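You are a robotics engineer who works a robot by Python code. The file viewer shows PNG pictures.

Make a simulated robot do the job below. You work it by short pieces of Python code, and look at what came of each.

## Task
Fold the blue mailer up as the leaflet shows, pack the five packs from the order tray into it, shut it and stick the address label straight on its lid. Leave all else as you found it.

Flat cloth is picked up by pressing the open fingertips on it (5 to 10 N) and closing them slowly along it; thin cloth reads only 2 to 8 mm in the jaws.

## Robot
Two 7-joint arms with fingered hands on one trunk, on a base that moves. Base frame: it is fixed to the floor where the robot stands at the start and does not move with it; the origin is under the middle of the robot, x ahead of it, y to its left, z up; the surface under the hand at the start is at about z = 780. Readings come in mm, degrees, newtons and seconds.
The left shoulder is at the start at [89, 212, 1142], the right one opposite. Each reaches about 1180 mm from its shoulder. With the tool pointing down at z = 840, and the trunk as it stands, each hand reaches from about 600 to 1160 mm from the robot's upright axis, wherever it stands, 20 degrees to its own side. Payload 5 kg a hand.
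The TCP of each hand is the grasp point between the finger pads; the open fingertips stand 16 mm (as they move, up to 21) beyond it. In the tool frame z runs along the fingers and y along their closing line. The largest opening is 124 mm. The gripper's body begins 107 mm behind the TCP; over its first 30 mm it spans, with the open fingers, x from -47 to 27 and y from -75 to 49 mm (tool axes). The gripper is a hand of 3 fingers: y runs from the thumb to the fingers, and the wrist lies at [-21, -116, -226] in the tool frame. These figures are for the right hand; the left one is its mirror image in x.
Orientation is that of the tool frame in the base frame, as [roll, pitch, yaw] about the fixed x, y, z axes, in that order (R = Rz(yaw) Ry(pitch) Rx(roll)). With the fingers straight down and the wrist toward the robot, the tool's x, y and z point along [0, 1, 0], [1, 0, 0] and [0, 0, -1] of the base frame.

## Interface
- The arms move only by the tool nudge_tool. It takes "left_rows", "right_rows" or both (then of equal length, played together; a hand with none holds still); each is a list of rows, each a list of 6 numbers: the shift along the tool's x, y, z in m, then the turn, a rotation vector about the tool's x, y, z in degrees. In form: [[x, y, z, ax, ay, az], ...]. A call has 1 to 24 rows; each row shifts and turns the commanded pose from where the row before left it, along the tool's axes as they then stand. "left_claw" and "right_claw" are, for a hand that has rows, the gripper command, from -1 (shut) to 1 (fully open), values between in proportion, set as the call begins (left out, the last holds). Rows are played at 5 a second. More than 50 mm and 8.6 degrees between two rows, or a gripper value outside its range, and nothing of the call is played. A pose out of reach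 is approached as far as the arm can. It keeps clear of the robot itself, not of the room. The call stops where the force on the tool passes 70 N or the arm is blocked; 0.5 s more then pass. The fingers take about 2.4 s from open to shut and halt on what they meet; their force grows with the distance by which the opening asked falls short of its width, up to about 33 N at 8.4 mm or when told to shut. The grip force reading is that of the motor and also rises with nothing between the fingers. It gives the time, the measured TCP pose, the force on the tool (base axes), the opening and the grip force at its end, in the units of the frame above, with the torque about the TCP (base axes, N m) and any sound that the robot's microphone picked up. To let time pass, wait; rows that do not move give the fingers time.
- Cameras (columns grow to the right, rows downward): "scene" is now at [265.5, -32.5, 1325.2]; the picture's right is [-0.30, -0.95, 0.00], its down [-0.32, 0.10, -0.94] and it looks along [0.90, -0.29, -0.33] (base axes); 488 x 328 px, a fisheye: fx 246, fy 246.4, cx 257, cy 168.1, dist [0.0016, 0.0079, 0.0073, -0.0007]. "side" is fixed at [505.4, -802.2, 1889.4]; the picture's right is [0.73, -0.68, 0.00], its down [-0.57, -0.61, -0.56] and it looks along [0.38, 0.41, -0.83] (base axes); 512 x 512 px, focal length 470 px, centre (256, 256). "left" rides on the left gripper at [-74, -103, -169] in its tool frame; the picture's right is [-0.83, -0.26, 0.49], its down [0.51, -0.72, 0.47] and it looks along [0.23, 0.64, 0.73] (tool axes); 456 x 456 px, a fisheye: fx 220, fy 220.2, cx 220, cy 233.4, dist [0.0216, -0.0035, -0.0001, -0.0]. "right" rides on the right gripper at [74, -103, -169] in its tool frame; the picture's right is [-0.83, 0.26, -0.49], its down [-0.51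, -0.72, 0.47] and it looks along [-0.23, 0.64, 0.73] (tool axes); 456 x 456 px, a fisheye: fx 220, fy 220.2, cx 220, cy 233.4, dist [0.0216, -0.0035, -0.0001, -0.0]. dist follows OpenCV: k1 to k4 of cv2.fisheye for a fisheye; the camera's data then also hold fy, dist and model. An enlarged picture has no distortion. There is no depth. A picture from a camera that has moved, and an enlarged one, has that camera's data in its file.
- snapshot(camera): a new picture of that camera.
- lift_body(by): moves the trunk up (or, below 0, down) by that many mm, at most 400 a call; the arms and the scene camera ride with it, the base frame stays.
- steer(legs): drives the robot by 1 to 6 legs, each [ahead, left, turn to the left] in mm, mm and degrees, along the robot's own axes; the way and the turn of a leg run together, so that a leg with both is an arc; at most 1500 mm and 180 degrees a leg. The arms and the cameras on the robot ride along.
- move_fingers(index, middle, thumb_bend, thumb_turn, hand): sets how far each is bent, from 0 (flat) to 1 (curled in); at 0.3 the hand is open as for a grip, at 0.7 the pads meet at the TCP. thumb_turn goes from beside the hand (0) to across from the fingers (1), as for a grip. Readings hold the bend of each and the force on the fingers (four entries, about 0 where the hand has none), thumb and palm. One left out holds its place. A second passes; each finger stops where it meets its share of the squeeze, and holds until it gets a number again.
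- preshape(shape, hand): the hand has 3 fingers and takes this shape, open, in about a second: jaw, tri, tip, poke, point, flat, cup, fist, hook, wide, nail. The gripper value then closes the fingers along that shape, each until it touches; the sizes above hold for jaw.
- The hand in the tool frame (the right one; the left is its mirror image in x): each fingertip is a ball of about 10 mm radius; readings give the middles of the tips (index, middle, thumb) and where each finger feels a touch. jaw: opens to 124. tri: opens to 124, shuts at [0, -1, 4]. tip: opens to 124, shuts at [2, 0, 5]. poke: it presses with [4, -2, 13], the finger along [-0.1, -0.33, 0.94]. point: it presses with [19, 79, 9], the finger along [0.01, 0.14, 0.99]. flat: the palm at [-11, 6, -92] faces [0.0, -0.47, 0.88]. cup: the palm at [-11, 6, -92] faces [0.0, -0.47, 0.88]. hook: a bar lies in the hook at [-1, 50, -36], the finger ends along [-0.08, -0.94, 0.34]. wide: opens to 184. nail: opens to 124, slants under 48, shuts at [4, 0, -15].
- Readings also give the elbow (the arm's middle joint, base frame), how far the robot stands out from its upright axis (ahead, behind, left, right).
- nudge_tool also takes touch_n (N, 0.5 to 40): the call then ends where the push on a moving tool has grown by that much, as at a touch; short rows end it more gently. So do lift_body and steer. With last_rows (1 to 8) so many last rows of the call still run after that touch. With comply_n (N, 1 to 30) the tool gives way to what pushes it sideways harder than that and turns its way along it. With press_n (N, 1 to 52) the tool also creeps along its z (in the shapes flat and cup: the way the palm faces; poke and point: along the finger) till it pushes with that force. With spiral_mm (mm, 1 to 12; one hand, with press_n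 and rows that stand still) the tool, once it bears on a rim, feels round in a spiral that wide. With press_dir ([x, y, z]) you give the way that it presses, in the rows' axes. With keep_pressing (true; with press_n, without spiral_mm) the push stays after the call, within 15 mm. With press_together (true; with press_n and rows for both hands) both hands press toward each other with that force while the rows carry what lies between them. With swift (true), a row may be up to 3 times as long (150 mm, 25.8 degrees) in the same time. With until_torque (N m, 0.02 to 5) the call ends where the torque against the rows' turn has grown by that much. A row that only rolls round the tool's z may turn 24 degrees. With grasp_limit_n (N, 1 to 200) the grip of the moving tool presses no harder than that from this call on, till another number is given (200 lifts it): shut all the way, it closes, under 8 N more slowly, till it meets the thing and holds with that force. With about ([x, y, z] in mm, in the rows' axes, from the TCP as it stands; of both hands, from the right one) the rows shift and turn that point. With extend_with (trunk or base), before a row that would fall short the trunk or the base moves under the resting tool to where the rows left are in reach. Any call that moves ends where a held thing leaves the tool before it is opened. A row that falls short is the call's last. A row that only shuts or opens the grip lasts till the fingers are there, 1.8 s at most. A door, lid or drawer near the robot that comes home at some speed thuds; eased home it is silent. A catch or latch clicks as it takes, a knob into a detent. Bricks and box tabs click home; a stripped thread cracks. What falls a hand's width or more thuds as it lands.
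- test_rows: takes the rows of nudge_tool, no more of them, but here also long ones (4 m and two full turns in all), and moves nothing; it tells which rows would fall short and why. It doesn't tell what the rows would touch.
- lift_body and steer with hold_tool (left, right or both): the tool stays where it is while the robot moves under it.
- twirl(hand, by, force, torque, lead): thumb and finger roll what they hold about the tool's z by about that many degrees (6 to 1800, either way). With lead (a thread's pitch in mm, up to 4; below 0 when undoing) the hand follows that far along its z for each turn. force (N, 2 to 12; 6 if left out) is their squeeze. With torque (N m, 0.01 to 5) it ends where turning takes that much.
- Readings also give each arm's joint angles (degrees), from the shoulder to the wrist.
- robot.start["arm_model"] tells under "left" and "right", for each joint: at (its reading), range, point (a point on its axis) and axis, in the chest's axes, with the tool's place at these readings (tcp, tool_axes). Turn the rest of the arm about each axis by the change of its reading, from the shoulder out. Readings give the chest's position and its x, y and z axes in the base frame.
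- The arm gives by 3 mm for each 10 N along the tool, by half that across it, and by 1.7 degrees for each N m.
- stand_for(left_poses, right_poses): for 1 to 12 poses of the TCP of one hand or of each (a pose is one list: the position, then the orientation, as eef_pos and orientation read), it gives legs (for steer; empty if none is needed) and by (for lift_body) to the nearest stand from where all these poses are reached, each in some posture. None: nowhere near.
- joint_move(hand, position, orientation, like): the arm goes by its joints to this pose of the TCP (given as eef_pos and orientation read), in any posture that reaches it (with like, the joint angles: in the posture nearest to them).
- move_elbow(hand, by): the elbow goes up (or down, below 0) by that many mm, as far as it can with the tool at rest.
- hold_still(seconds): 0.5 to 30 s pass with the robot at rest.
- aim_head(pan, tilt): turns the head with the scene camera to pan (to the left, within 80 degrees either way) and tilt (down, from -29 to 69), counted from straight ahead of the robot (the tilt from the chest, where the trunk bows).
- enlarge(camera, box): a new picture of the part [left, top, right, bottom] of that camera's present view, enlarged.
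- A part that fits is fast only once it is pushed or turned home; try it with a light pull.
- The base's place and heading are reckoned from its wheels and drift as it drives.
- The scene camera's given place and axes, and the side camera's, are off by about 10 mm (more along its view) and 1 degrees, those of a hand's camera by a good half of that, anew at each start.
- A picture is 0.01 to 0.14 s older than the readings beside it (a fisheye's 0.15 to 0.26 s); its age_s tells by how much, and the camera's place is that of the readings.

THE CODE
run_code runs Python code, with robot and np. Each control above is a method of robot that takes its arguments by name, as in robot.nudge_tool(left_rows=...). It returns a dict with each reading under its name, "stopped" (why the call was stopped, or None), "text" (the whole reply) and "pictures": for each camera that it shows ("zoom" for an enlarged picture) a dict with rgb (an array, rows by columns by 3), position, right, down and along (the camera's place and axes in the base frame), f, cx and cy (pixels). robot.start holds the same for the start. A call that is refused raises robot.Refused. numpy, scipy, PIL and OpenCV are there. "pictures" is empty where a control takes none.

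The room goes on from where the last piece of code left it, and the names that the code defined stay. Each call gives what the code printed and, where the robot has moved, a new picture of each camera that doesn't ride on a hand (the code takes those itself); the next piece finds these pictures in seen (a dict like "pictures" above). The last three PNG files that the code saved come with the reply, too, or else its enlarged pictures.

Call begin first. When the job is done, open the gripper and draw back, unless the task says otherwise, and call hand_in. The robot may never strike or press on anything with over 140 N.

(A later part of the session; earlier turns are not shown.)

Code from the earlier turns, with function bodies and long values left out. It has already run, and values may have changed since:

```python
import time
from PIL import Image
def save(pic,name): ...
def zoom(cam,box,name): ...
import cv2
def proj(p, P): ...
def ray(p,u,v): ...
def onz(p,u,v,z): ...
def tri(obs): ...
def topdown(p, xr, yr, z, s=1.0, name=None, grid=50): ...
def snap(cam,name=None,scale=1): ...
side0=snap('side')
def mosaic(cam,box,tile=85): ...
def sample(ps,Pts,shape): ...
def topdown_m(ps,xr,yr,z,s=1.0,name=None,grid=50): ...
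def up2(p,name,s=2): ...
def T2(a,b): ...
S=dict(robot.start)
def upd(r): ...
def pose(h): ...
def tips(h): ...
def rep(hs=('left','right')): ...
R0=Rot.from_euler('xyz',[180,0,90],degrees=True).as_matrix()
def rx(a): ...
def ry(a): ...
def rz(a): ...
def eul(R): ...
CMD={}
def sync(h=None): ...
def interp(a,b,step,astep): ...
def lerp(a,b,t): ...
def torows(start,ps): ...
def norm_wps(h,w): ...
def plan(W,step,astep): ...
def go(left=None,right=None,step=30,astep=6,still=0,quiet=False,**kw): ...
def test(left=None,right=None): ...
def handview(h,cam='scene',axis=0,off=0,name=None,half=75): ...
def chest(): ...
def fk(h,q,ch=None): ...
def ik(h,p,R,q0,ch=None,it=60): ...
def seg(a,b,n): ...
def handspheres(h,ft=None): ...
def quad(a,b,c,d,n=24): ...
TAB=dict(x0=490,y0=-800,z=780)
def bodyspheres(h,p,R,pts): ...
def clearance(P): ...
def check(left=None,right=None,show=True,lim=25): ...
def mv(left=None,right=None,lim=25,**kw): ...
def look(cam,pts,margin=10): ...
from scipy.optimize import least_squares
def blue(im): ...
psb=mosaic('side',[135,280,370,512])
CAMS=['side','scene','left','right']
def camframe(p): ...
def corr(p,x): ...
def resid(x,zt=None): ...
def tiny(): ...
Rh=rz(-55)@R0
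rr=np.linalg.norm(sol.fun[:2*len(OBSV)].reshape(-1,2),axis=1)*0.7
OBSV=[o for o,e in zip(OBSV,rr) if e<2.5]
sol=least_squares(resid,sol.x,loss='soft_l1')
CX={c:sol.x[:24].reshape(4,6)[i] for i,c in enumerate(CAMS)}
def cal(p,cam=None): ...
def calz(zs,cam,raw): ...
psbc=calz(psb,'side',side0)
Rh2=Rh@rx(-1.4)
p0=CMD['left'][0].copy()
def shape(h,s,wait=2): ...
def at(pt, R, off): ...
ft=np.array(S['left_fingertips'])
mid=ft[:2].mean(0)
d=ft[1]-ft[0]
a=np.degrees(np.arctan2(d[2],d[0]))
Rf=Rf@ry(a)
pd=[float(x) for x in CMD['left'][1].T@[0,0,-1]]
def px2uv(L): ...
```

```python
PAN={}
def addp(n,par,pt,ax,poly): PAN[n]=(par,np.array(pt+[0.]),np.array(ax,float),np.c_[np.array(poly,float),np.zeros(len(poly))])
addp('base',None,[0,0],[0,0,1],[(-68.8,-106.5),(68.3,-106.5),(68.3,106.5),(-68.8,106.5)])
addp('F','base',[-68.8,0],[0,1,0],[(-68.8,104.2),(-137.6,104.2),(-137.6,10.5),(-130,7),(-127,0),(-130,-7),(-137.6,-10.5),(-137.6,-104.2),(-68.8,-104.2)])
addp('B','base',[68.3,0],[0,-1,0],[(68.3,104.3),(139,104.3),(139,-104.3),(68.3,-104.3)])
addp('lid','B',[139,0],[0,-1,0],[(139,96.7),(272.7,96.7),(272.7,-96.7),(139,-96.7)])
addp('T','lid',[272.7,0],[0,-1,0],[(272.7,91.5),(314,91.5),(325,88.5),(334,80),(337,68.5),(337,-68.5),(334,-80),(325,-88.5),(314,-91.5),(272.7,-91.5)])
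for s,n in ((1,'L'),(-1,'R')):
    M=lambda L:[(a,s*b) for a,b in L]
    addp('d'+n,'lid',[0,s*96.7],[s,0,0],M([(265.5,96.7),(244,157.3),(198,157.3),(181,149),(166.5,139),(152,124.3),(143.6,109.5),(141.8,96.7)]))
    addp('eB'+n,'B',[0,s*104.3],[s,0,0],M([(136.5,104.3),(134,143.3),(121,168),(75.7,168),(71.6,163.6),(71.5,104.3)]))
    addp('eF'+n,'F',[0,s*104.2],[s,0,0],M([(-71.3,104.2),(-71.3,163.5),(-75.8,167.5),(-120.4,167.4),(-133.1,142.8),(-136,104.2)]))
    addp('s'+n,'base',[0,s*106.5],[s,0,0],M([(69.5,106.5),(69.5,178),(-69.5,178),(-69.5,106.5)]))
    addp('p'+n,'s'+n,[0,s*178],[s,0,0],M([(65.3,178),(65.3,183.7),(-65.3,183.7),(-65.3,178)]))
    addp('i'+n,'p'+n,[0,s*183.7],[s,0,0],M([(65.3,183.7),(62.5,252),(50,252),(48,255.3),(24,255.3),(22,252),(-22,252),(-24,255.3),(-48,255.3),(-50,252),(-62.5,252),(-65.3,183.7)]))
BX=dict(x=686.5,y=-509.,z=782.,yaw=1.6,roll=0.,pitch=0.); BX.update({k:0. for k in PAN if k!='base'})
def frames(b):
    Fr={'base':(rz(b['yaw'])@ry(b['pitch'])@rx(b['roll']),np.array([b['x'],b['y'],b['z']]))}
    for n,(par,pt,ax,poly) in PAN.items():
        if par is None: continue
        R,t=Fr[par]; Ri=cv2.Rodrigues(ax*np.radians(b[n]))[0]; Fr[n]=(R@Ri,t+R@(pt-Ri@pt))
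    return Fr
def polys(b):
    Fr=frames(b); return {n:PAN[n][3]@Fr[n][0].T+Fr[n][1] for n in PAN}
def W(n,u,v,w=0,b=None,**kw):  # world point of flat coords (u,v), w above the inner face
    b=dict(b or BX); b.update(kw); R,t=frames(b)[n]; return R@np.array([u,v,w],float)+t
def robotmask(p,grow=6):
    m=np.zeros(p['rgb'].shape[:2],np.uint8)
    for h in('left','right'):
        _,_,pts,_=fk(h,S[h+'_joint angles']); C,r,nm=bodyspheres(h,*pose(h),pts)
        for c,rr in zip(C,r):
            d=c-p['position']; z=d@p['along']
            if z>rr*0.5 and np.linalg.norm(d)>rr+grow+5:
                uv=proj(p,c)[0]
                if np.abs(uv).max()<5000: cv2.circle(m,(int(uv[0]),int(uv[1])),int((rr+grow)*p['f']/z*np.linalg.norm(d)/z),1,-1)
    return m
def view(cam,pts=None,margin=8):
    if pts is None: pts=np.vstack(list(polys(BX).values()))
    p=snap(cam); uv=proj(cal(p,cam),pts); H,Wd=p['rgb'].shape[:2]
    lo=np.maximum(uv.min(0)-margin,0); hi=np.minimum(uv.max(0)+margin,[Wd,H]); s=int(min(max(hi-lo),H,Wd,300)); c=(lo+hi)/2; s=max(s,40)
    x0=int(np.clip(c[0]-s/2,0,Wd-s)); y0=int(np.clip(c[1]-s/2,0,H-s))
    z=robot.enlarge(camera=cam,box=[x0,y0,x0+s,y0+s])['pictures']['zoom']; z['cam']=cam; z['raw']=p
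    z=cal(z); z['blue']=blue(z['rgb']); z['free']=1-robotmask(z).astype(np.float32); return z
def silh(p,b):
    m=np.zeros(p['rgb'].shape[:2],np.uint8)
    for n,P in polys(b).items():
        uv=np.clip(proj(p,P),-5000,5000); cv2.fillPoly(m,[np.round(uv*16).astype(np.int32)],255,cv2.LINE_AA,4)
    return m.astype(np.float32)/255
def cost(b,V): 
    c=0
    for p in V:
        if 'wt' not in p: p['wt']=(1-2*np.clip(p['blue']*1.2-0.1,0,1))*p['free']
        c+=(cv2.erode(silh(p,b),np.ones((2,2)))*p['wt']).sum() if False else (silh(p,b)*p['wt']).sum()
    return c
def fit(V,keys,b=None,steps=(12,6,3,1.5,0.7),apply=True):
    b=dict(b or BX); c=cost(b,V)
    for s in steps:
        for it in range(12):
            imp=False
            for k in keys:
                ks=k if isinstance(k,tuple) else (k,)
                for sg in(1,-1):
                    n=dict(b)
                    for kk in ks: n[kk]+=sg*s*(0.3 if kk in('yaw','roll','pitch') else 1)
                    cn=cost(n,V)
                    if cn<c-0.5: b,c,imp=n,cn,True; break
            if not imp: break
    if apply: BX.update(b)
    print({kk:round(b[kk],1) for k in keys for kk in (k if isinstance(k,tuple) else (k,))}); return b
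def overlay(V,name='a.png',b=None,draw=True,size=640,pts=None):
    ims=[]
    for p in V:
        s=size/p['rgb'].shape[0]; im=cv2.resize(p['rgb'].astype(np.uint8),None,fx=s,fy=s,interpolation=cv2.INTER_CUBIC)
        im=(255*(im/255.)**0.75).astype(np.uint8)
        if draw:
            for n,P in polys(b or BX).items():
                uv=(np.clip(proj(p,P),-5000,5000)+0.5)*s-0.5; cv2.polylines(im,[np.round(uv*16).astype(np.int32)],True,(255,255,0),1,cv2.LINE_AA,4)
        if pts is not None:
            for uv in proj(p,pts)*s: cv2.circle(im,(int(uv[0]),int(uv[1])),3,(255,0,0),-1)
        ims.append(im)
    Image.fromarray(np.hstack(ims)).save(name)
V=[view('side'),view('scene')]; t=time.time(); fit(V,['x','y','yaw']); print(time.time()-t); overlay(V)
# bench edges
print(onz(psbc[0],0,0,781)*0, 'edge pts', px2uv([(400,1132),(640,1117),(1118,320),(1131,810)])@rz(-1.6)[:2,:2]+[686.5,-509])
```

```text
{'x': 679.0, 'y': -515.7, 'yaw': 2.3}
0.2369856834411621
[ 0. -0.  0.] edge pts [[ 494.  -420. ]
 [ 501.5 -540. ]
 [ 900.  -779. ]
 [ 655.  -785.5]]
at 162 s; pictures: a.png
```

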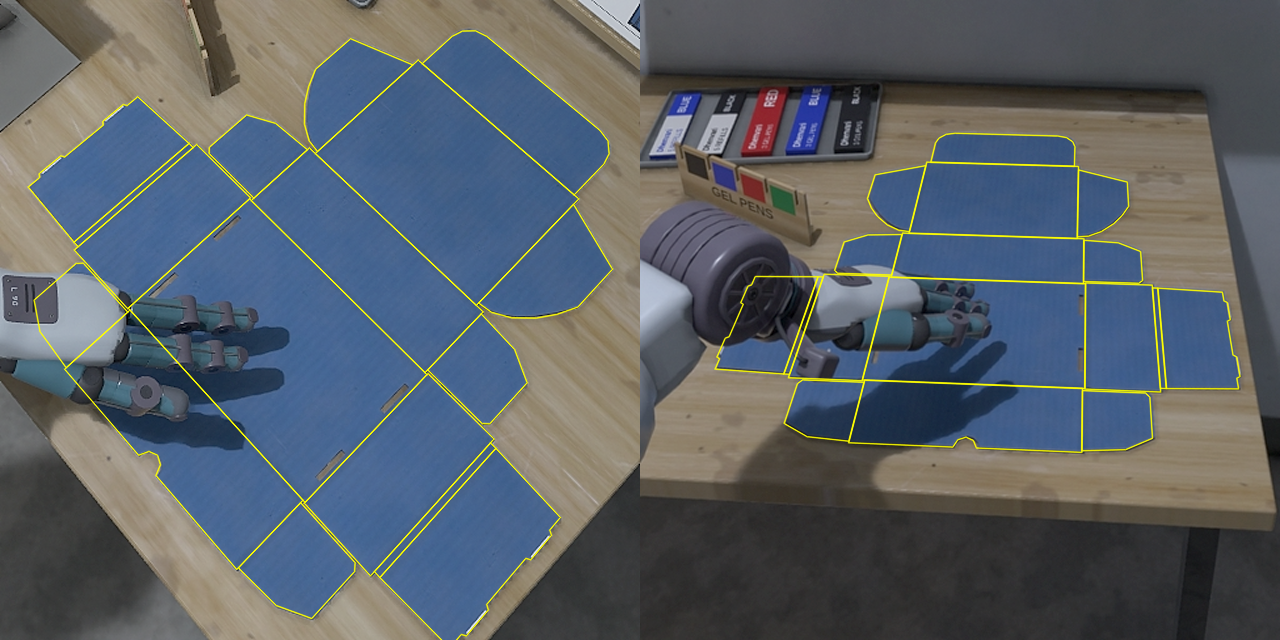

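```python
ft=np.array(S['left_fingertips']); mid=ft[:2].mean(0)
Rf=rz(-25)@ry(-8)@R0
d=(Rf@(ft[1]-ft[0])); 
for a in np.arange(-15,15,0.25):
    if abs((Rf@ry(a)@(ft[1]-ft[0]))[2])<0.15: break
Rf=Rf@ry(a); print(a,(Rf@ft.T).T)
mv(left=[at([755,-515,850],Rf,mid),at([755,-515,802],Rf,mid)],quiet=True)
r=go(left=at([755,-515,785],Rf,mid),step=2,touch_n=2.5,quiet=True)
pd=[float(x) for x in CMD['left'][1].T@[0,0,-1]]
r=go(left=(None,None),still=8,press_n=12,press_dir=pd); print(S.get('left_touch'),S['left_fingertips']); sync('left')
r=go(left=(CMD['left'][0]+[-40,-10,0],None),step=5,press_n=12,press_dir=pd); sync('left'); print(S.get('left_touch'),S['left_fingertips'])
V=[view('side')]; fit(V,['x','y','yaw']); tiny()
```

```text
7.75 [[ 92.5 -64.9  40.9]
 [118.  -41.1  40.7]
 [ 31.  -79.8  60.2]]
t 167.3 stopped: None []
  left pos [ 648.7 -463.6  742.2] ori [170.8  -7.6  65.5] F [-0.3  0.9 11.9] T [-0.68, -1.13, 0.03] w 0.0 ff [7.2, 4.4, 0.0, 0.0, 0.0, 0.0] elbow [  98.6 -251.2 1002.3] q [ 48.3  25.8 -40.4  69.6  32.2 -39.9   0.3]
   err left [  1.4  -1.3 -10.6] 2.7
[[-17.2, 117.7, -23.1], [13.6, 130.8, -18.8], None] [[-15.8, 120.5, -31.0], [15.9, 132.1, -24.7], [-51.8, 69.6, -58.5]]
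t 169.6 stopped: None []
  left pos [ 611.1 -473.2  744.4] ori [170.6  -7.8  66.1] F [ 4.7  2.2 12.2] T [-0.72, -1.16, 0.33] w 119.2 ff [6.2, 6.0, 0.0, 0.0, 0.0, 0.1] elbow [  69.6 -235.4  987.5] q [ 43.8  27.6 -39.1  77.7  27.4 -42.5   5.4]
   err left [2.4 0.4 2.2] 0.6
[[-16.9, 116.9, -22.7], [14.4, 129.9, -16.1], None] [[-15.5, 117.4, -29.8], [14.8, 131.1, -23.4], [-51.8, 69.6, -58.5]]
{'x': 665.5, 'y': -517.9, 'yaw': 1.8}
at 170 s; pictures: scene, side, t.png
```

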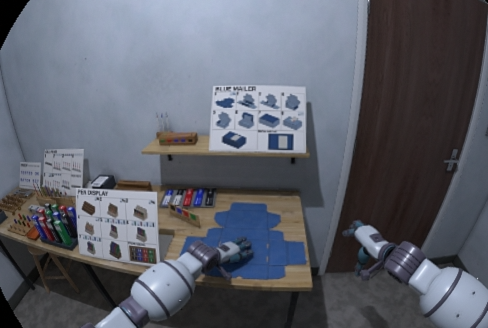

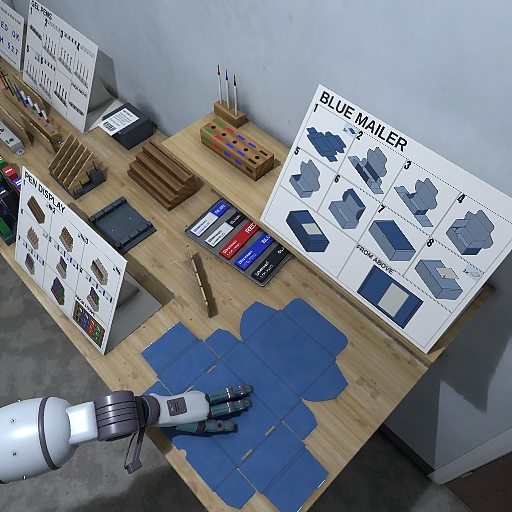

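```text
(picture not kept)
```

```python
for i in range(3):
    if BX['x']<590: break
    r=mv(left=(CMD['left'][0]+[-45,-12,0],None),step=5,press_n=12,press_dir=pd,quiet=True); sync('left')
    V=[view('side')]; fit(V,['x','y','yaw']); print(tips('left')[:2].mean(0),S['left_contact_force'],r['stopped'])
overlay(V)
```

```text
{'x': 646.0, 'y': -522.4, 'yaw': 1.8}
[ 671.1 -537.9  790.3] [3.7, 2.0, 13.8] None
{'x': 631.7, 'y': -524.7, 'yaw': 1.4}
[ 626.2 -550.1  790. ] [4.4, 1.2, 13.3] None
{'x': 613.0, 'y': -529.9, 'yaw': 1.4}
[ 582.7 -561.7  790. ] [3.9, 1.2, 11.5] None
at 177 s; pictures: scene, side, a.png
```

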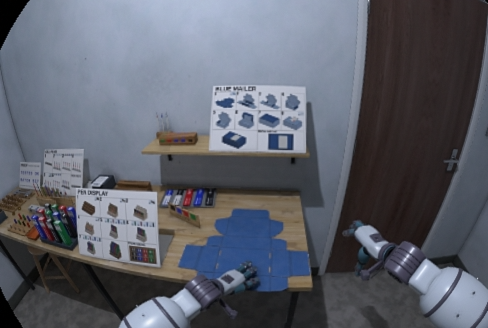

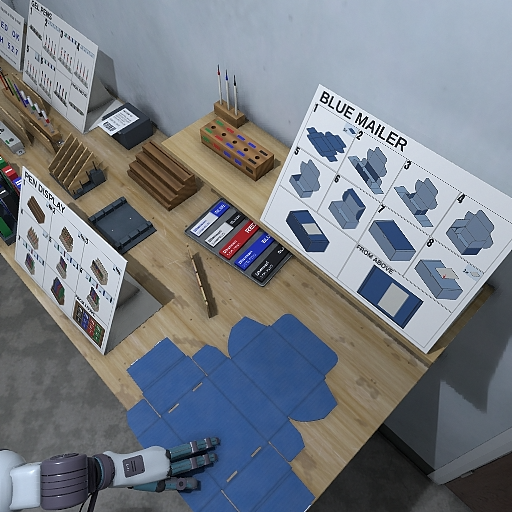

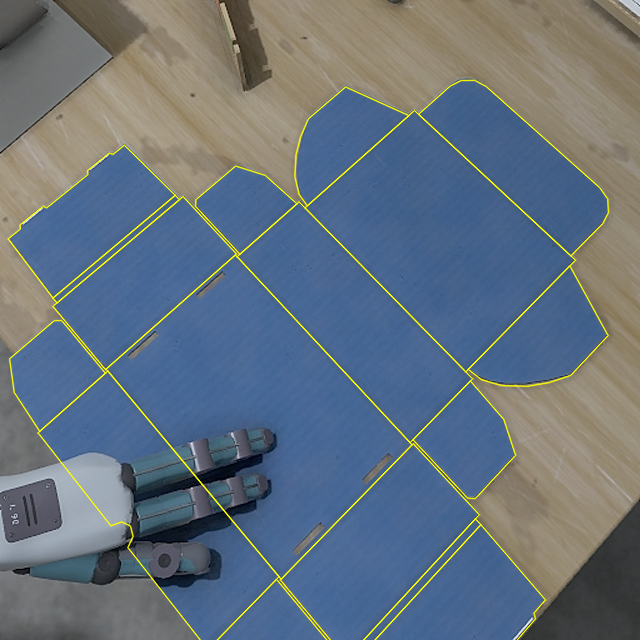

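```python
def padtouch(x,y,Rf,h='left',n=12):
    ft=np.array(S[h+'_fingertips']); mid=ft[:2].mean(0)
    mv(**{h:[(CMD[h][0]+[0,0,35],None),at([x,y,820],Rf,mid),at([x,y,800],Rf,mid)]},quiet=True)
    go(**{h:at([x,y,783],Rf,mid)},step=2,touch_n=2.5,quiet=True)
    pd=[float(x) for x in CMD[h][1].T@[0,0,-1]]
    go(**{h:(None,None)},still=6,press_n=n,press_dir=pd,quiet=True); sync(h); return pd
pd=padtouch(690,-525,Rf)
for i in range(3):
    if BX['x']<590: break
    r=mv(left=(CMD['left'][0]+[-36,-10,0],None),step=5,press_n=12,press_dir=pd,quiet=True); sync('left')
    V=[view('side')]; fit(V,['x','y','yaw']); print(tips('left')[:2].mean(0),S['left_contact_force'],r['stopped'])
go(left=(CMD['left'][0]+[0,0,80],None),quiet=True)
V=[view('side'),view('scene')]; fit(V,['x','y','yaw','F','eFL','eFR']); overlay(V)
```

```text
{'x': 599.5, 'y': -531.4, 'yaw': 1.1}
[ 655.3 -534.5  791.3] [4.3, 1.3, 12.3] None
{'x': 584.5, 'y': -535.2, 'yaw': 0.9}
[ 618.  -546.1  791.2] [3.6, 1.6, 12.0] None
{'x': 583.0, 'y': -535.2, 'yaw': 0.9, 'F': 0.0, 'eFL': 0.0, 'eFR': -12.0}
at 188 s; pictures: scene, side, a.png
```

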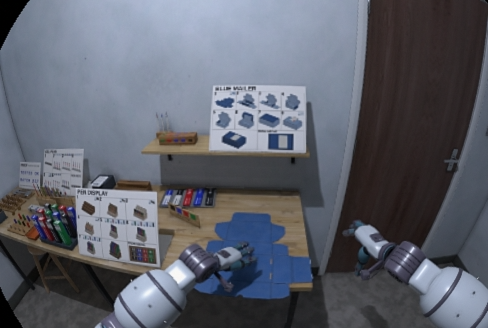

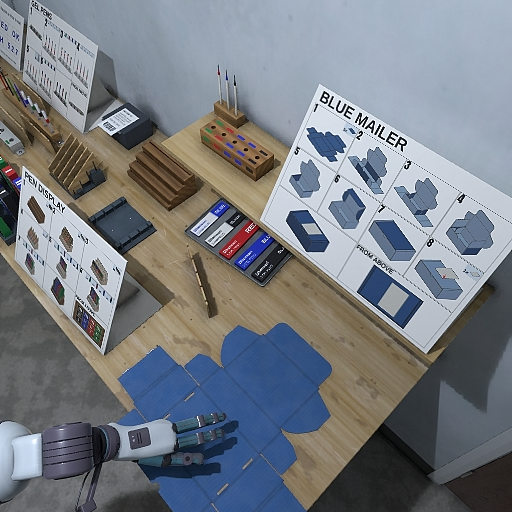

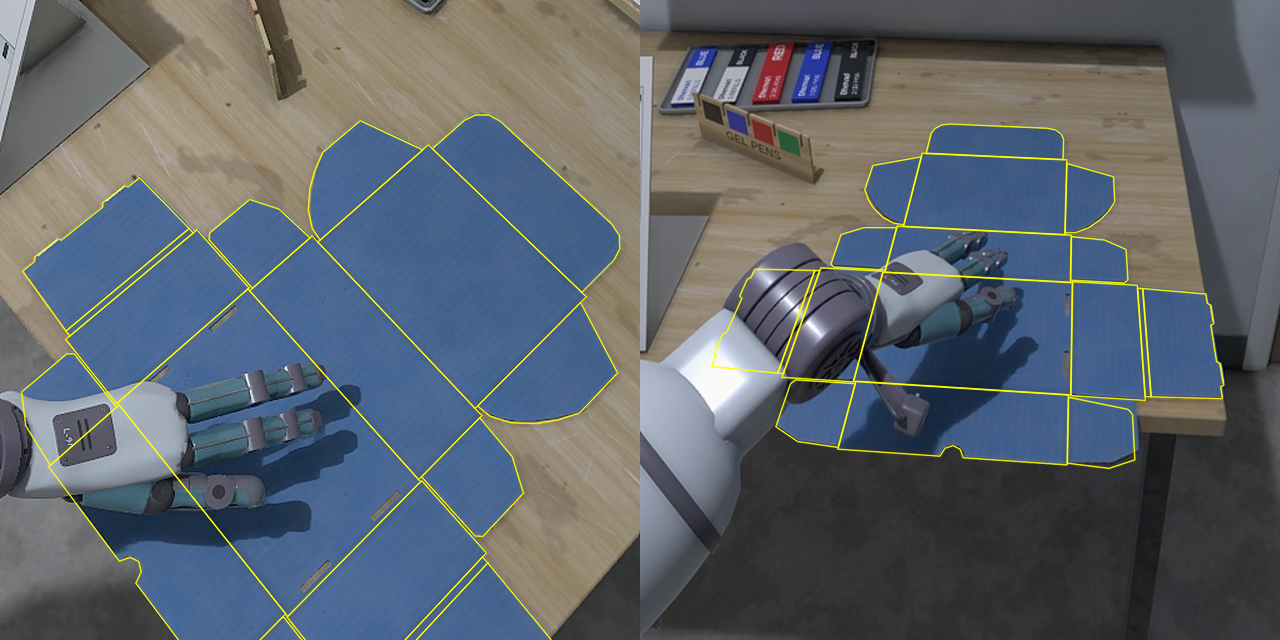

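```python
BX.update(eFR=0,x=584)
TAB.update(x0=496,y0=-790,z=781)
shape('left','jaw'); shape('right','flat',3)
Rh=rz(-80)@R0@rx(-1.4)
hp=W('base',22,8)
check(left=[(hp+[0,0,110],Rh),(hp+[0,0,15],Rh)])
ftR=np.array(S['right_fingertips']); tipR=ftR[1]
Rr=rz(-12)@ry(-24)@R0
def fpt(th,r=45,v=-15,off=11): return W('F',-68.8-r,v,-off,F=th)
p0=fpt(-15); print(p0,(Rr@ftR.T).T)
check(right=[at(p0+[-60,-150,120],Rr,tipR),at(p0+[-60,-30,-5],Rr,tipR),at(p0,Rr,tipR)])
```

```text
left jaw [[-9.9, 70.6, 3.5], [16.5, 72.2, 4.7], [-0.6, -71.5, 1.8]]
right flat [[16.2, 115.1, -25.3], [-15.3, 131.3, -23.5], [51.8, 68.5, -58.3]]
check: every row is in reach {} {'left': (array([ 63.,  23., -47.,  55.,  82., -68., -68.]), 0, array([ 185., -276., 1075.]))}
[ 474.8 -552.   759.7] [[ 96.2  -3.9  69.9]
 [104.8 -37.9  74.9]
 [ 48.8  42.6  81.1]]
check: every row is in reach {('both', 'hands'): (26, 'thumb', 'thumb')} {'right': (array([ 23.,   3., -56.,  87., -50., -70.,  79.]), 0, array([ -86., -852.,  881.]))}
at 195 s; pictures: scene, side
```

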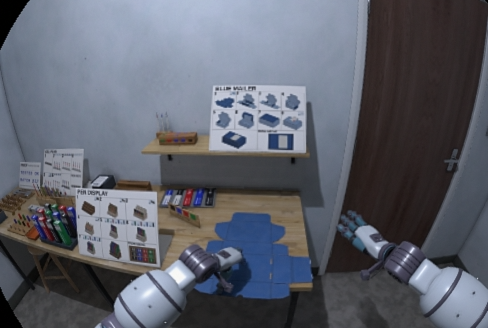

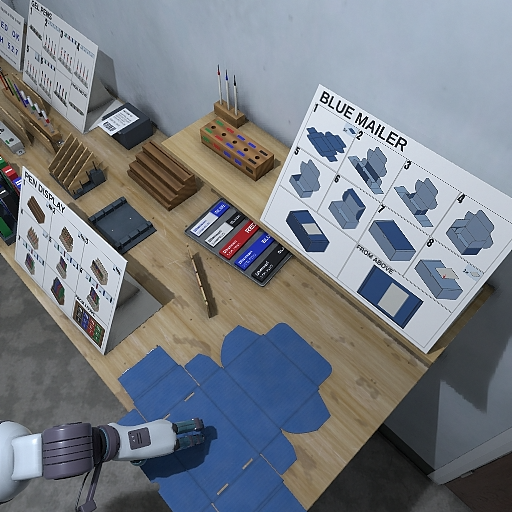

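```python
def hold(h,p,R,n=12,up=100,tipz=16,lim=25):
    p=np.array(p,float)
    mv(**{h:[(p+[0,0,up],R),(p+[0,0,tipz+9],R)]},quiet=True,lim=lim)
    go(**{h:(p+[0,0,tipz-12],R)},step=2,touch_n=2.5,quiet=True)
    pd=[float(x) for x in R.T@[0,0,-1]]
    go(**{h:(None,None)},still=7,press_n=n,press_dir=pd,keep_pressing=True); sync(h); print(S.get(h+'_touch'),tips(h))
go(left=(CMD['left'][0]+[0,0,50],None),quiet=True)
hold('left',hp,Rh)
mv(right=[at(p0+[-60,-150,120],Rr,tipR),at(p0+[-60,-30,-5],Rr,tipR),at(p0,Rr,tipR)])
print(tips('right')); rep('left')
V=[view('side'),view('scene'),view('right')]; overlay(V,size=560,pts=np.vstack([tips('right'),tips('left')]))
```

```text
t 202.2 stopped: None []
  left pos [ 606.  -528.2  797.7] ori [178.6   1.5   9.3] F [-2.4  1.  11.8] T [-0.79, -0.33, -0.1] w 124.1 ff [0.0, 11.8, 0.0, 0.0, 0.5, 0.1] elbow [ 188.9 -293.4 1068.3] q [ 62.2  20.2 -41.8  52.6  78.5 -72.3 -69.4]
   err left [-0.3  0.  -0.4] 0.1
[None, [19.9, 74.5, 15.5], [-0.1, -72.5, 11.9]] [[ 607.6 -599.5  796.2]
 [ 631.8 -597.5  794.5]
 [ 593.9 -456.1  793.3]]
t 206.9 stopped: None []
  right pos [ 366.5 -514.3  684.4] ori [156.2   0.2  78. ] F [-0.1  0.  -0.1] T [0.05, 0.05, -0.04] w 0.1 ff [0.0, 0.4, 0.0, 0.0, 0.1, 0.1] elbow [ -89.5 -849.7  881.4] q [ 22.1   2.8 -55.7  87.3 -50.1 -69.6  77.9]
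   err right [-3.5 -0.2 -0.5] 0.3
[[ 462.9 -518.   753.9]
 [ 471.7 -551.3  758. ]
 [ 415.6 -471.5  765.2]]
t 206.9 stopped: None []
  left pos [ 606.  -528.7  797.6] ori [178.6   1.4   9.2] F [-0.9 -0.2 12.6] T [-0.72, -0.34, -0.08] w 118.9 ff [0.2, 11.4, 0.0, 0.0, 0.8, 0.0] elbow [ 188.  -294.3 1068.2] q [ 62.2  20.1 -41.9  52.4  78.5 -72.4 -69.6]
at 207 s; pictures: scene, side, a.png
```

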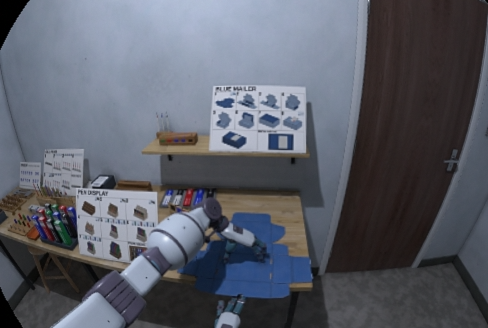

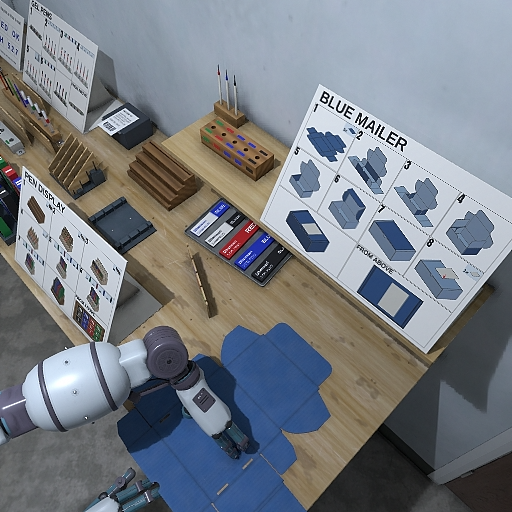

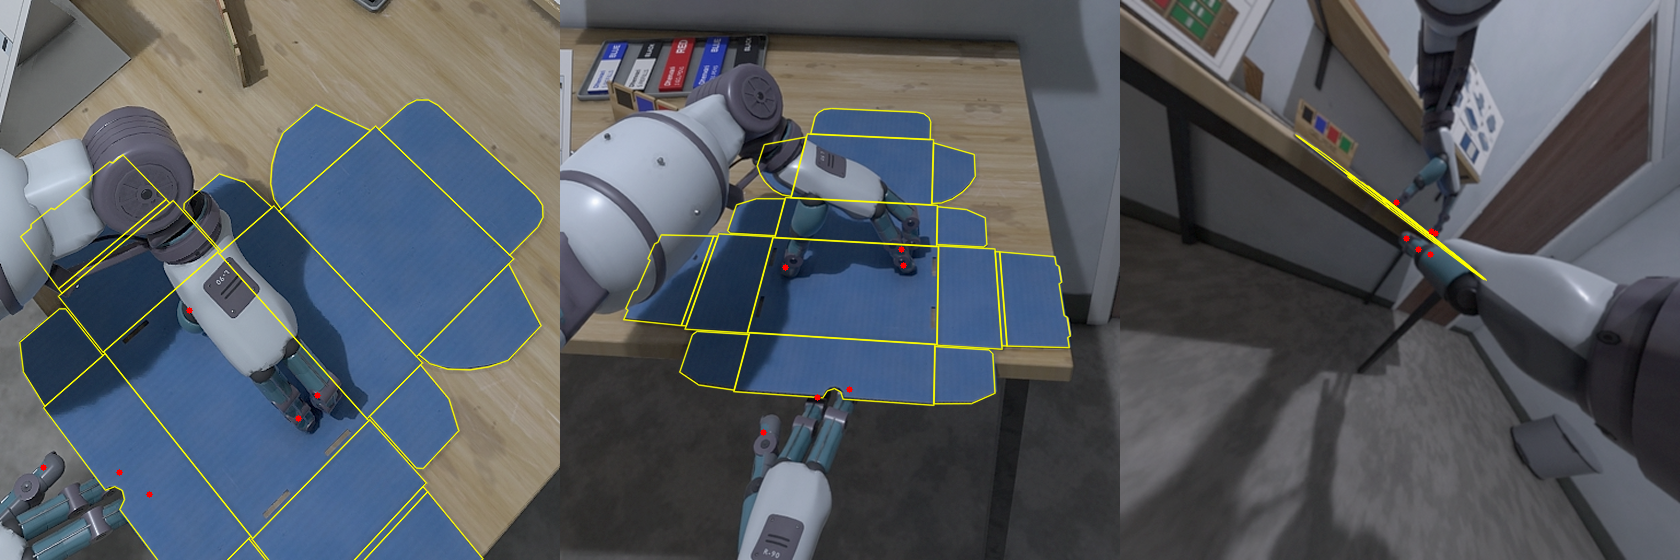

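```python
def meanF(h,s=0.6):
    upd(robot.hold_still(seconds=s)); return np.array(S[h+'_contact_force'])
F0r=meanF('right',1); print(F0r)
last=-15
for th in (15,45,75,100):
    r=mv(right=[at(fpt(t),Rr,tipR) for t in np.linspace(last,th,5)[1:]],step=5,quiet=True,touch_n=12,lim=10); last=th
    print(th,r['stopped'],meanF('right',1),S['right_finger forces'],S.get('right_touch'),'L',S['left_contact_force'],tips('right')[1]-fpt(th))
    if r['stopped']: break
BX['F']=last
V=[view('side'),view('scene'),view('left')]; fit(V,['x','y','yaw','F']); overlay(V,size=560,pts=np.vstack([tips('right'),tips('left')]))
```

```text
[-0.2 -1.1 -0.9]
15 None [-0.6  0.3 -1.4] [0.1, 2.2, 0.1, 0.0, 0.2, 0.1] [None, [-14.1, 117.3, -53.9], None] L [-0.6, 1.3, 12.1] [-1.5 -1.9  1.6]
45 None [-1.5 -0.2 -3.5] [0.0, 4.0, 0.1, 0.0, 0.0, 0.0] [None, [-14.4, 126.1, -47.1], None] L [1.6, -2.0, 12.6] [-3.2 -1.9 -1. ]
75 None [-5.  -0.8 -4.9] [0.1, 7.2, 0.1, 0.0, 0.1, 0.0] [None, [-7.9, 139.6, -35.4], None] L [5.6, -1.7, 12.1] [-4.8 -2.2  3.4]
100 None [-7.5 -1.1 -5. ] [0.0, 9.2, 0.0, 0.1, 0.1, 0.0] [None, [-8.1, 141.9, -28.0], None] L [9.1, -0.5, 12.3] [-2.6 -3.6  0.2]
{'x': 593, 'y': -534.4, 'yaw': 4.7, 'F': 46}
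at 223 s; pictures: scene, side, a.png
```

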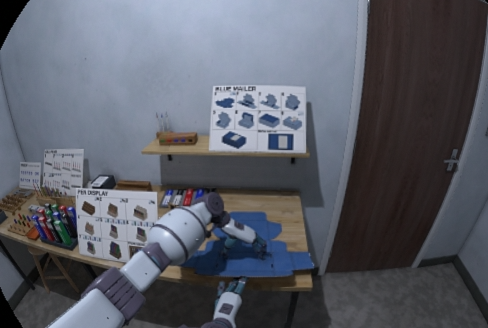

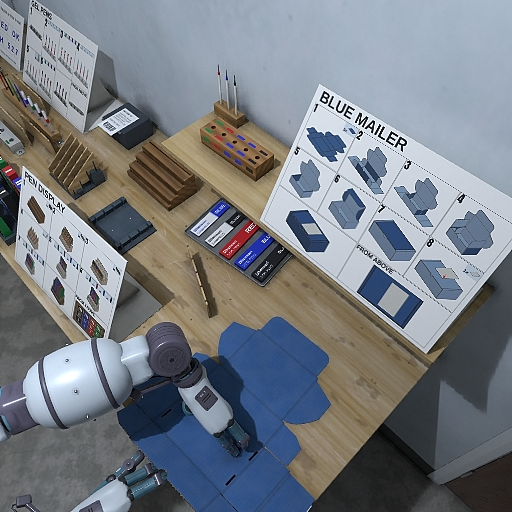

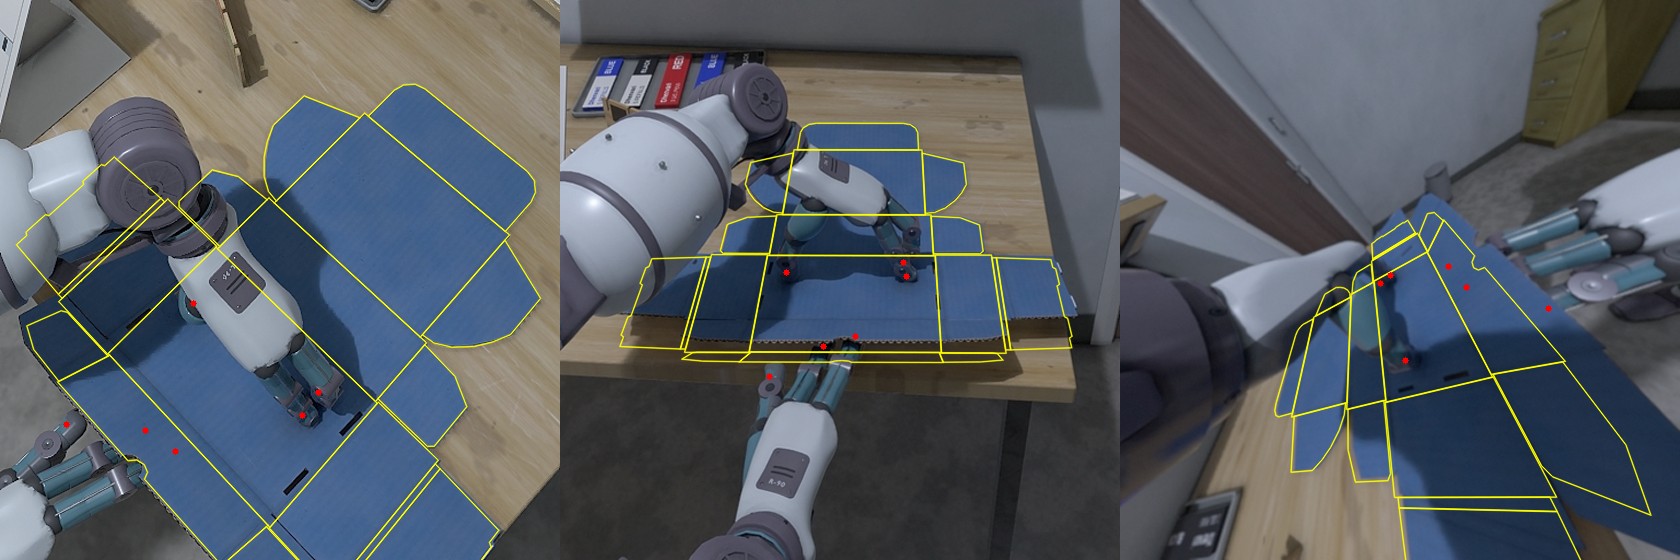

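```python
def fitfun(V,f,x0,steps=(12,6,3,1.5,0.7),sc=None):
    x=np.array(x0,float); c=cost(f(x),V); sc=np.ones(len(x)) if sc is None else np.array(sc)
    rng=np.random.default_rng(0)
    for s in steps:
        for it in range(15):
            imp=False
            D=list(np.eye(len(x)))+[rng.normal(size=len(x))*0.7 for _ in range(len(x))]
            for d in D:
                for sg in(1,-1):
                    n=x+sg*s*d*sc; cn=cost(f(n),V)
                    if cn<c-0.5: x,c,imp=n,cn,True; break
            if not imp: break
    return x,f(x)
def ftilt(x):
    b=dict(BX); b.update(yaw=x[2],pitch=x[3],B=x[3],F=x[4])
    piv=np.array([x[0],x[1],782])+rz(x[2])@[68.3,0,0]; c=piv-rz(x[2])@ry(x[3])@[68.3,0,0]; b.update(x=c[0],y=c[1],z=c[2]); return b
x,b=fitfun(V,ftilt,[588,-535,3,15,30],sc=[1,1,.3,.5,1]); print(x); overlay(V,b=b,size=560)
rep()
```

```text
[ 592.5 -536.9    5.1   17.8   20.6]
t 221.7 stopped: None []
  left pos [ 608.4 -529.   812.9] ori [-179.     1.6    9. ] F [ 9.1 -0.5 12.3] T [0.49, 0.01, -0.27] w 111.9 ff [3.5, 0.0, 0.0, 0.0, 10.7, 0.1] elbow [ 192.3 -293.1 1079.4] q [ 63.6  20.3 -42.9  53.7  76.8 -73.9 -67. ]
  right pos [ 404.5 -516.9  751.1] ori [156.4  -0.1  77.3] F [-7.5 -1.1 -5. ] T [0.29, -0.02, -0.36] w 0.1 ff [0.0, 9.2, 0.0, 0.1, 0.1, 0.0] elbow [ -64.6 -842.3  886.7] q [ 25.    1.7 -52.7  92.2 -45.5 -72.7  70.4]
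at 223 s; pictures: a.png
```

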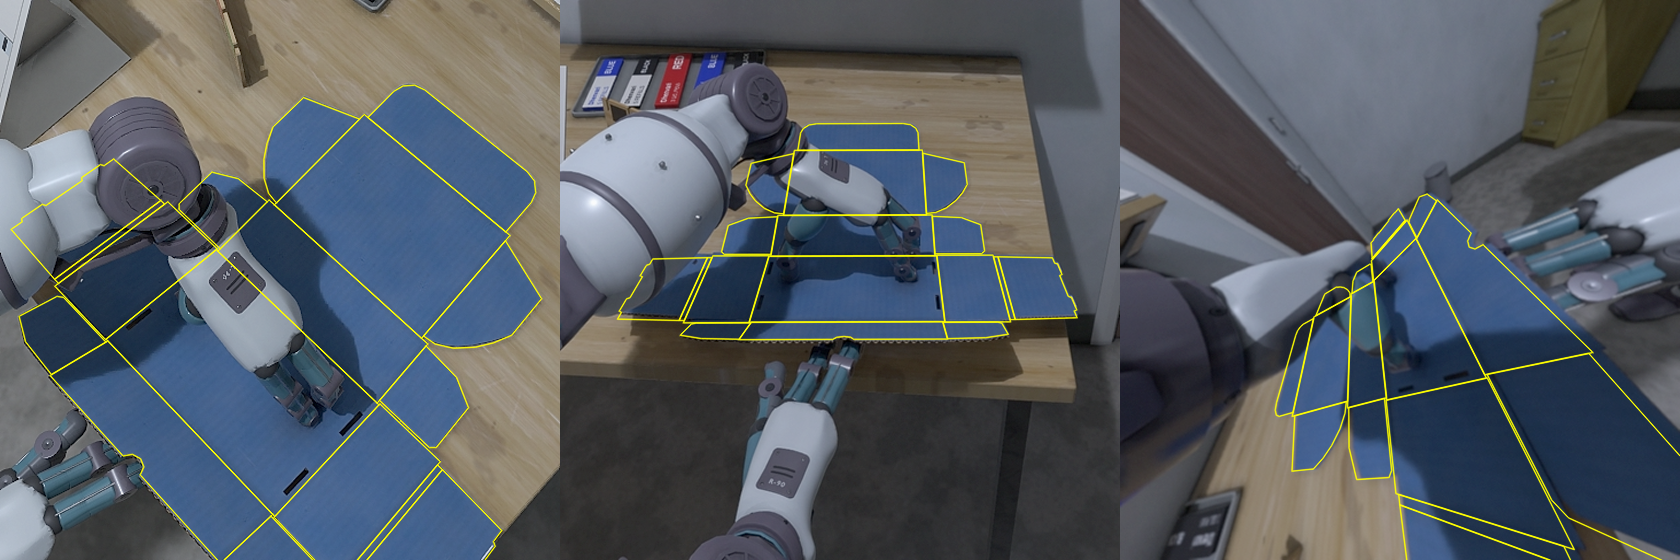

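```python
BX.update(x=584,y=-535.2,yaw=0.9,F=0)
r=mv(right=[at(fpt(t),Rr,tipR) for t in np.linspace(100,-18,12)[1:]],step=8,quiet=True,lim=10)
sync('left'); go(left=(CMD['left'][0]+[0,0,25],None),quiet=True)
BX.update(x=590,yaw=4)
V=[view('side'),view('scene'),view('left')]; fit(V,['x','y','yaw','F','B']); overlay(V,size=560)
```

```text
{'x': 587.8, 'y': -533.6, 'yaw': 5.3, 'F': 9.7, 'B': -0.7}
at 231 s; pictures: scene, side, a.png
```

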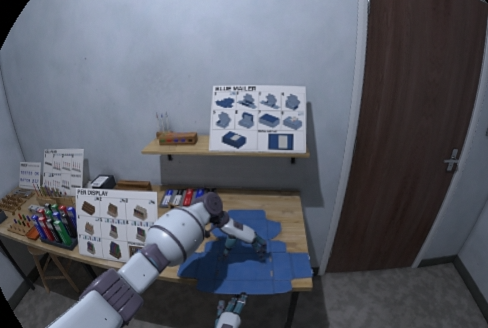

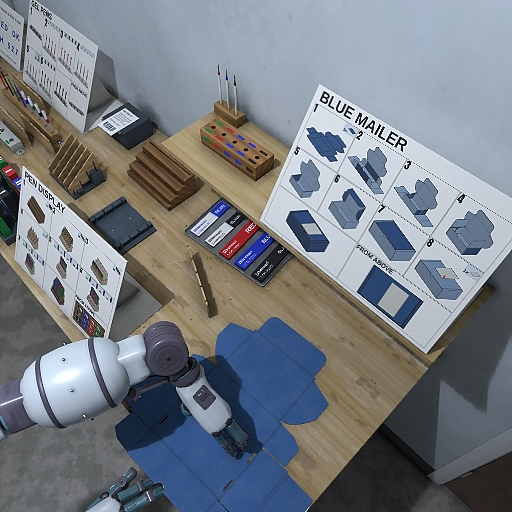

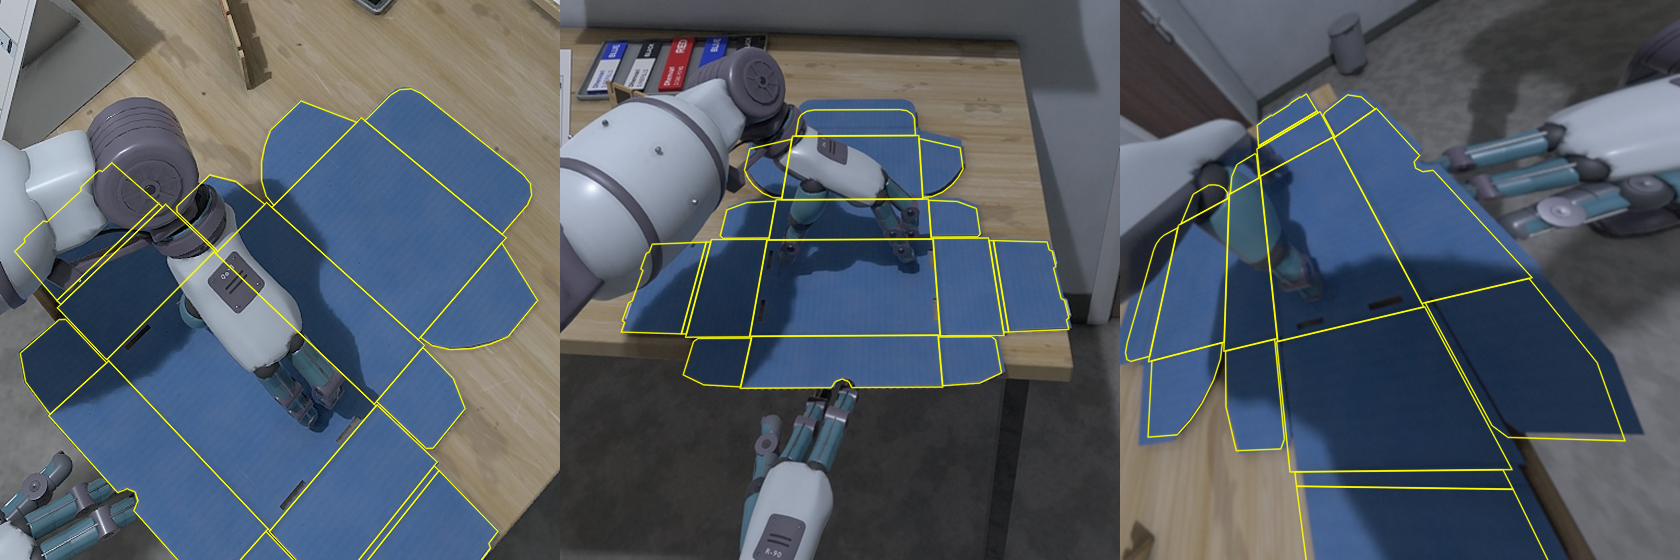

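```python
def hold(h,p,R,n=12,up=100,tipz=16,lim=25,keep=False):
    p=np.array(p,float)
    mv(**{h:[(p+[0,0,up],R),(p+[0,0,tipz+12],R)]},quiet=True,lim=lim)
    go(**{h:(p+[0,0,tipz-12],R)},step=2,touch_n=4,quiet=True)
    pd=[float(x) for x in R.T@[0,0,-1]]
    go(**{h:(None,None)},still=7,press_n=n,press_dir=pd,**({'keep_pressing':True} if keep else {})); sync(h); print(S.get(h+'_touch'),tips(h))
Rh=rz(-80)@R0@rx(-2.2)
hold('left',W('base',-12,5),Rh,n=20,up=45)
print(meanF('left',1))
BX['B']=6
V=[view('side'),view('scene')]; fit(V,['x','y','yaw','F','B'])
Rr=rz(-8)@ry(-24)@R0
last=-18
def fpt(th,r=50,v=-22,off=11): return W('F',-68.8-r,v,-off,F=th)
for th in (25,60,90):
    r=mv(right=[at(fpt(t),Rr,tipR) for t in np.linspace(last,th,5)[1:]],step=5,quiet=True,touch_n=12,lim=5); last=th
    print(th,r['stopped'],meanF('right',1),S['right_finger forces'],S.get('right_touch'),'L',S['left_contact_force'],S['left_eef_pos'],tips('right')[1]-fpt(th))
    if r['stopped']: break
BX['F']=last
V=[view('side'),view('scene'),view('left')]; fit(V,['x','y','yaw','F','B']); overlay(V,size=560,pts=np.vstack([tips('right'),tips('left')]))
```

```text
t 236.0 stopped: None []
  left pos [ 576.9 -529.3  796.4] ori [178.2  -0.1  10.3] F [ 0.   3.3 19.3] T [-0.53, -0.25, 0.06] w 118.9 ff [0.0, 13.3, 0.0, 0.0, 5.5, 0.1] elbow [ 154.5 -266.7 1044.3] q [ 57.3  23.5 -40.6  62.6  76.4 -70.6 -64.6]
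   err left [ 1.   0.4 -0.3] 1.2
[None, [13.3, 75.6, 14.8], [0.1, -72.7, 11.1]] [[ 581.6 -600.7  794.3]
 [ 604.5 -598.5  793.3]
 [ 564.2 -457.5  792. ]]
[-2.   4.5 17.7]
{'x': 587.8, 'y': -535.1, 'yaw': 5.5, 'F': 1.5, 'B': 2.3}
25 None [ 0.   0.2 -3.3] [0.0, 3.1, 0.0, 0.0, 0.1, 0.0] [None, [-13.8, 124.2, -46.5], None] L [-3.2, 3.7, 18.1] [576.9, -529.2, 796.5] [-2.6  0.3 -1.5]
60 None [-2.2 -1.1 -3.1] [0.0, 4.2, 0.0, 0.0, 0.0, 0.0] [None, [-9.4, 143.7, -27.0], None] L [1.0, 1.8, 17.9] [577.8, -529.8, 795.6] [-5.  -2.3  5.2]
90 None [-2.  -0.4 -1.3] [0.0, 4.1, 0.0, 0.0, 0.0, 0.1] [None, [-8.4, 145.1, -25.9], None] L [2.3, 1.1, 17.6] [578.0, -530.2, 795.6] [-2.7  0.   6.3]
{'x': 588.6, 'y': -536.7, 'yaw': 6.2, 'F': 90, 'B': 2.3}
at 252 s; pictures: scene, side, a.png
```

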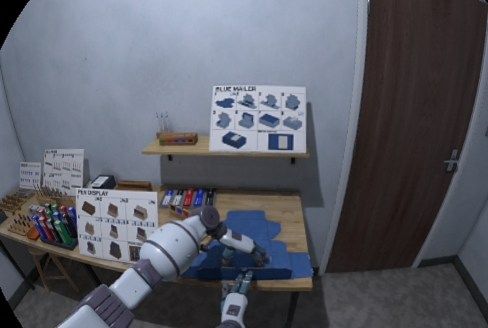

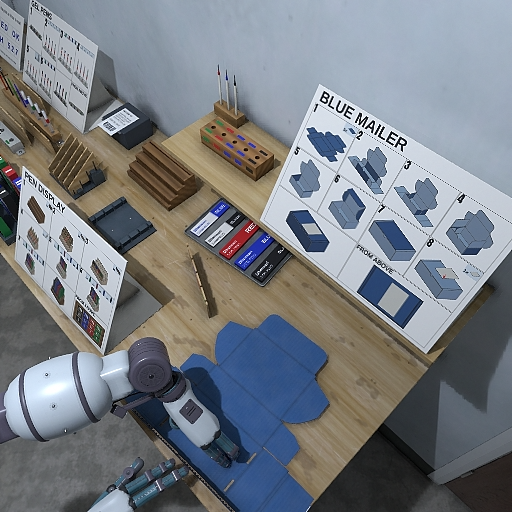

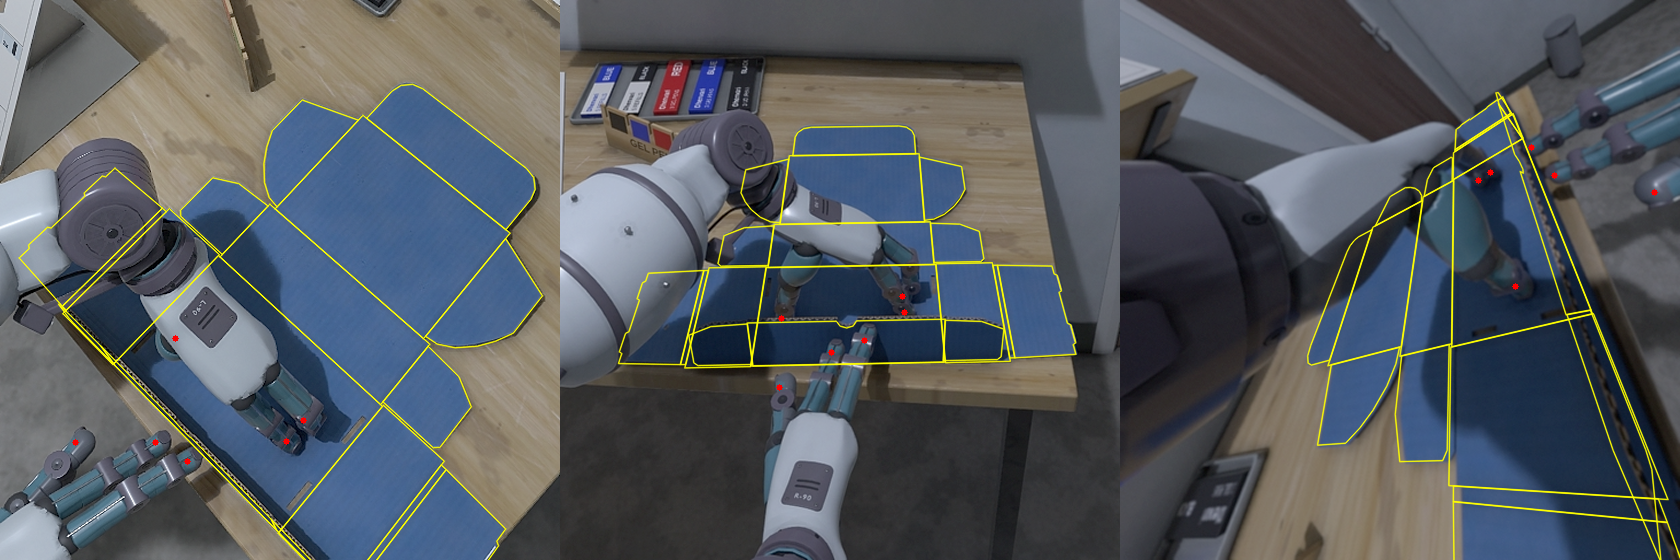

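```python
fit(V,['F'],steps=(3,1.5,0.7),b=dict(BX,F=95))
go(right=(CMD['right'][0]+[-45,0,-8],None),step=5,quiet=True)
upd(robot.hold_still(seconds=2))
BX['F']=75
V=[view('side'),view('scene'),view('left')]; fit(V,['x','y','yaw','F']); overlay(V,size=560)
```

```text
{'F': 95}
{'x': 588.6, 'y': -536.7, 'yaw': 6.2, 'F': 67.5}
at 261 s; pictures: scene, side, a.png
```

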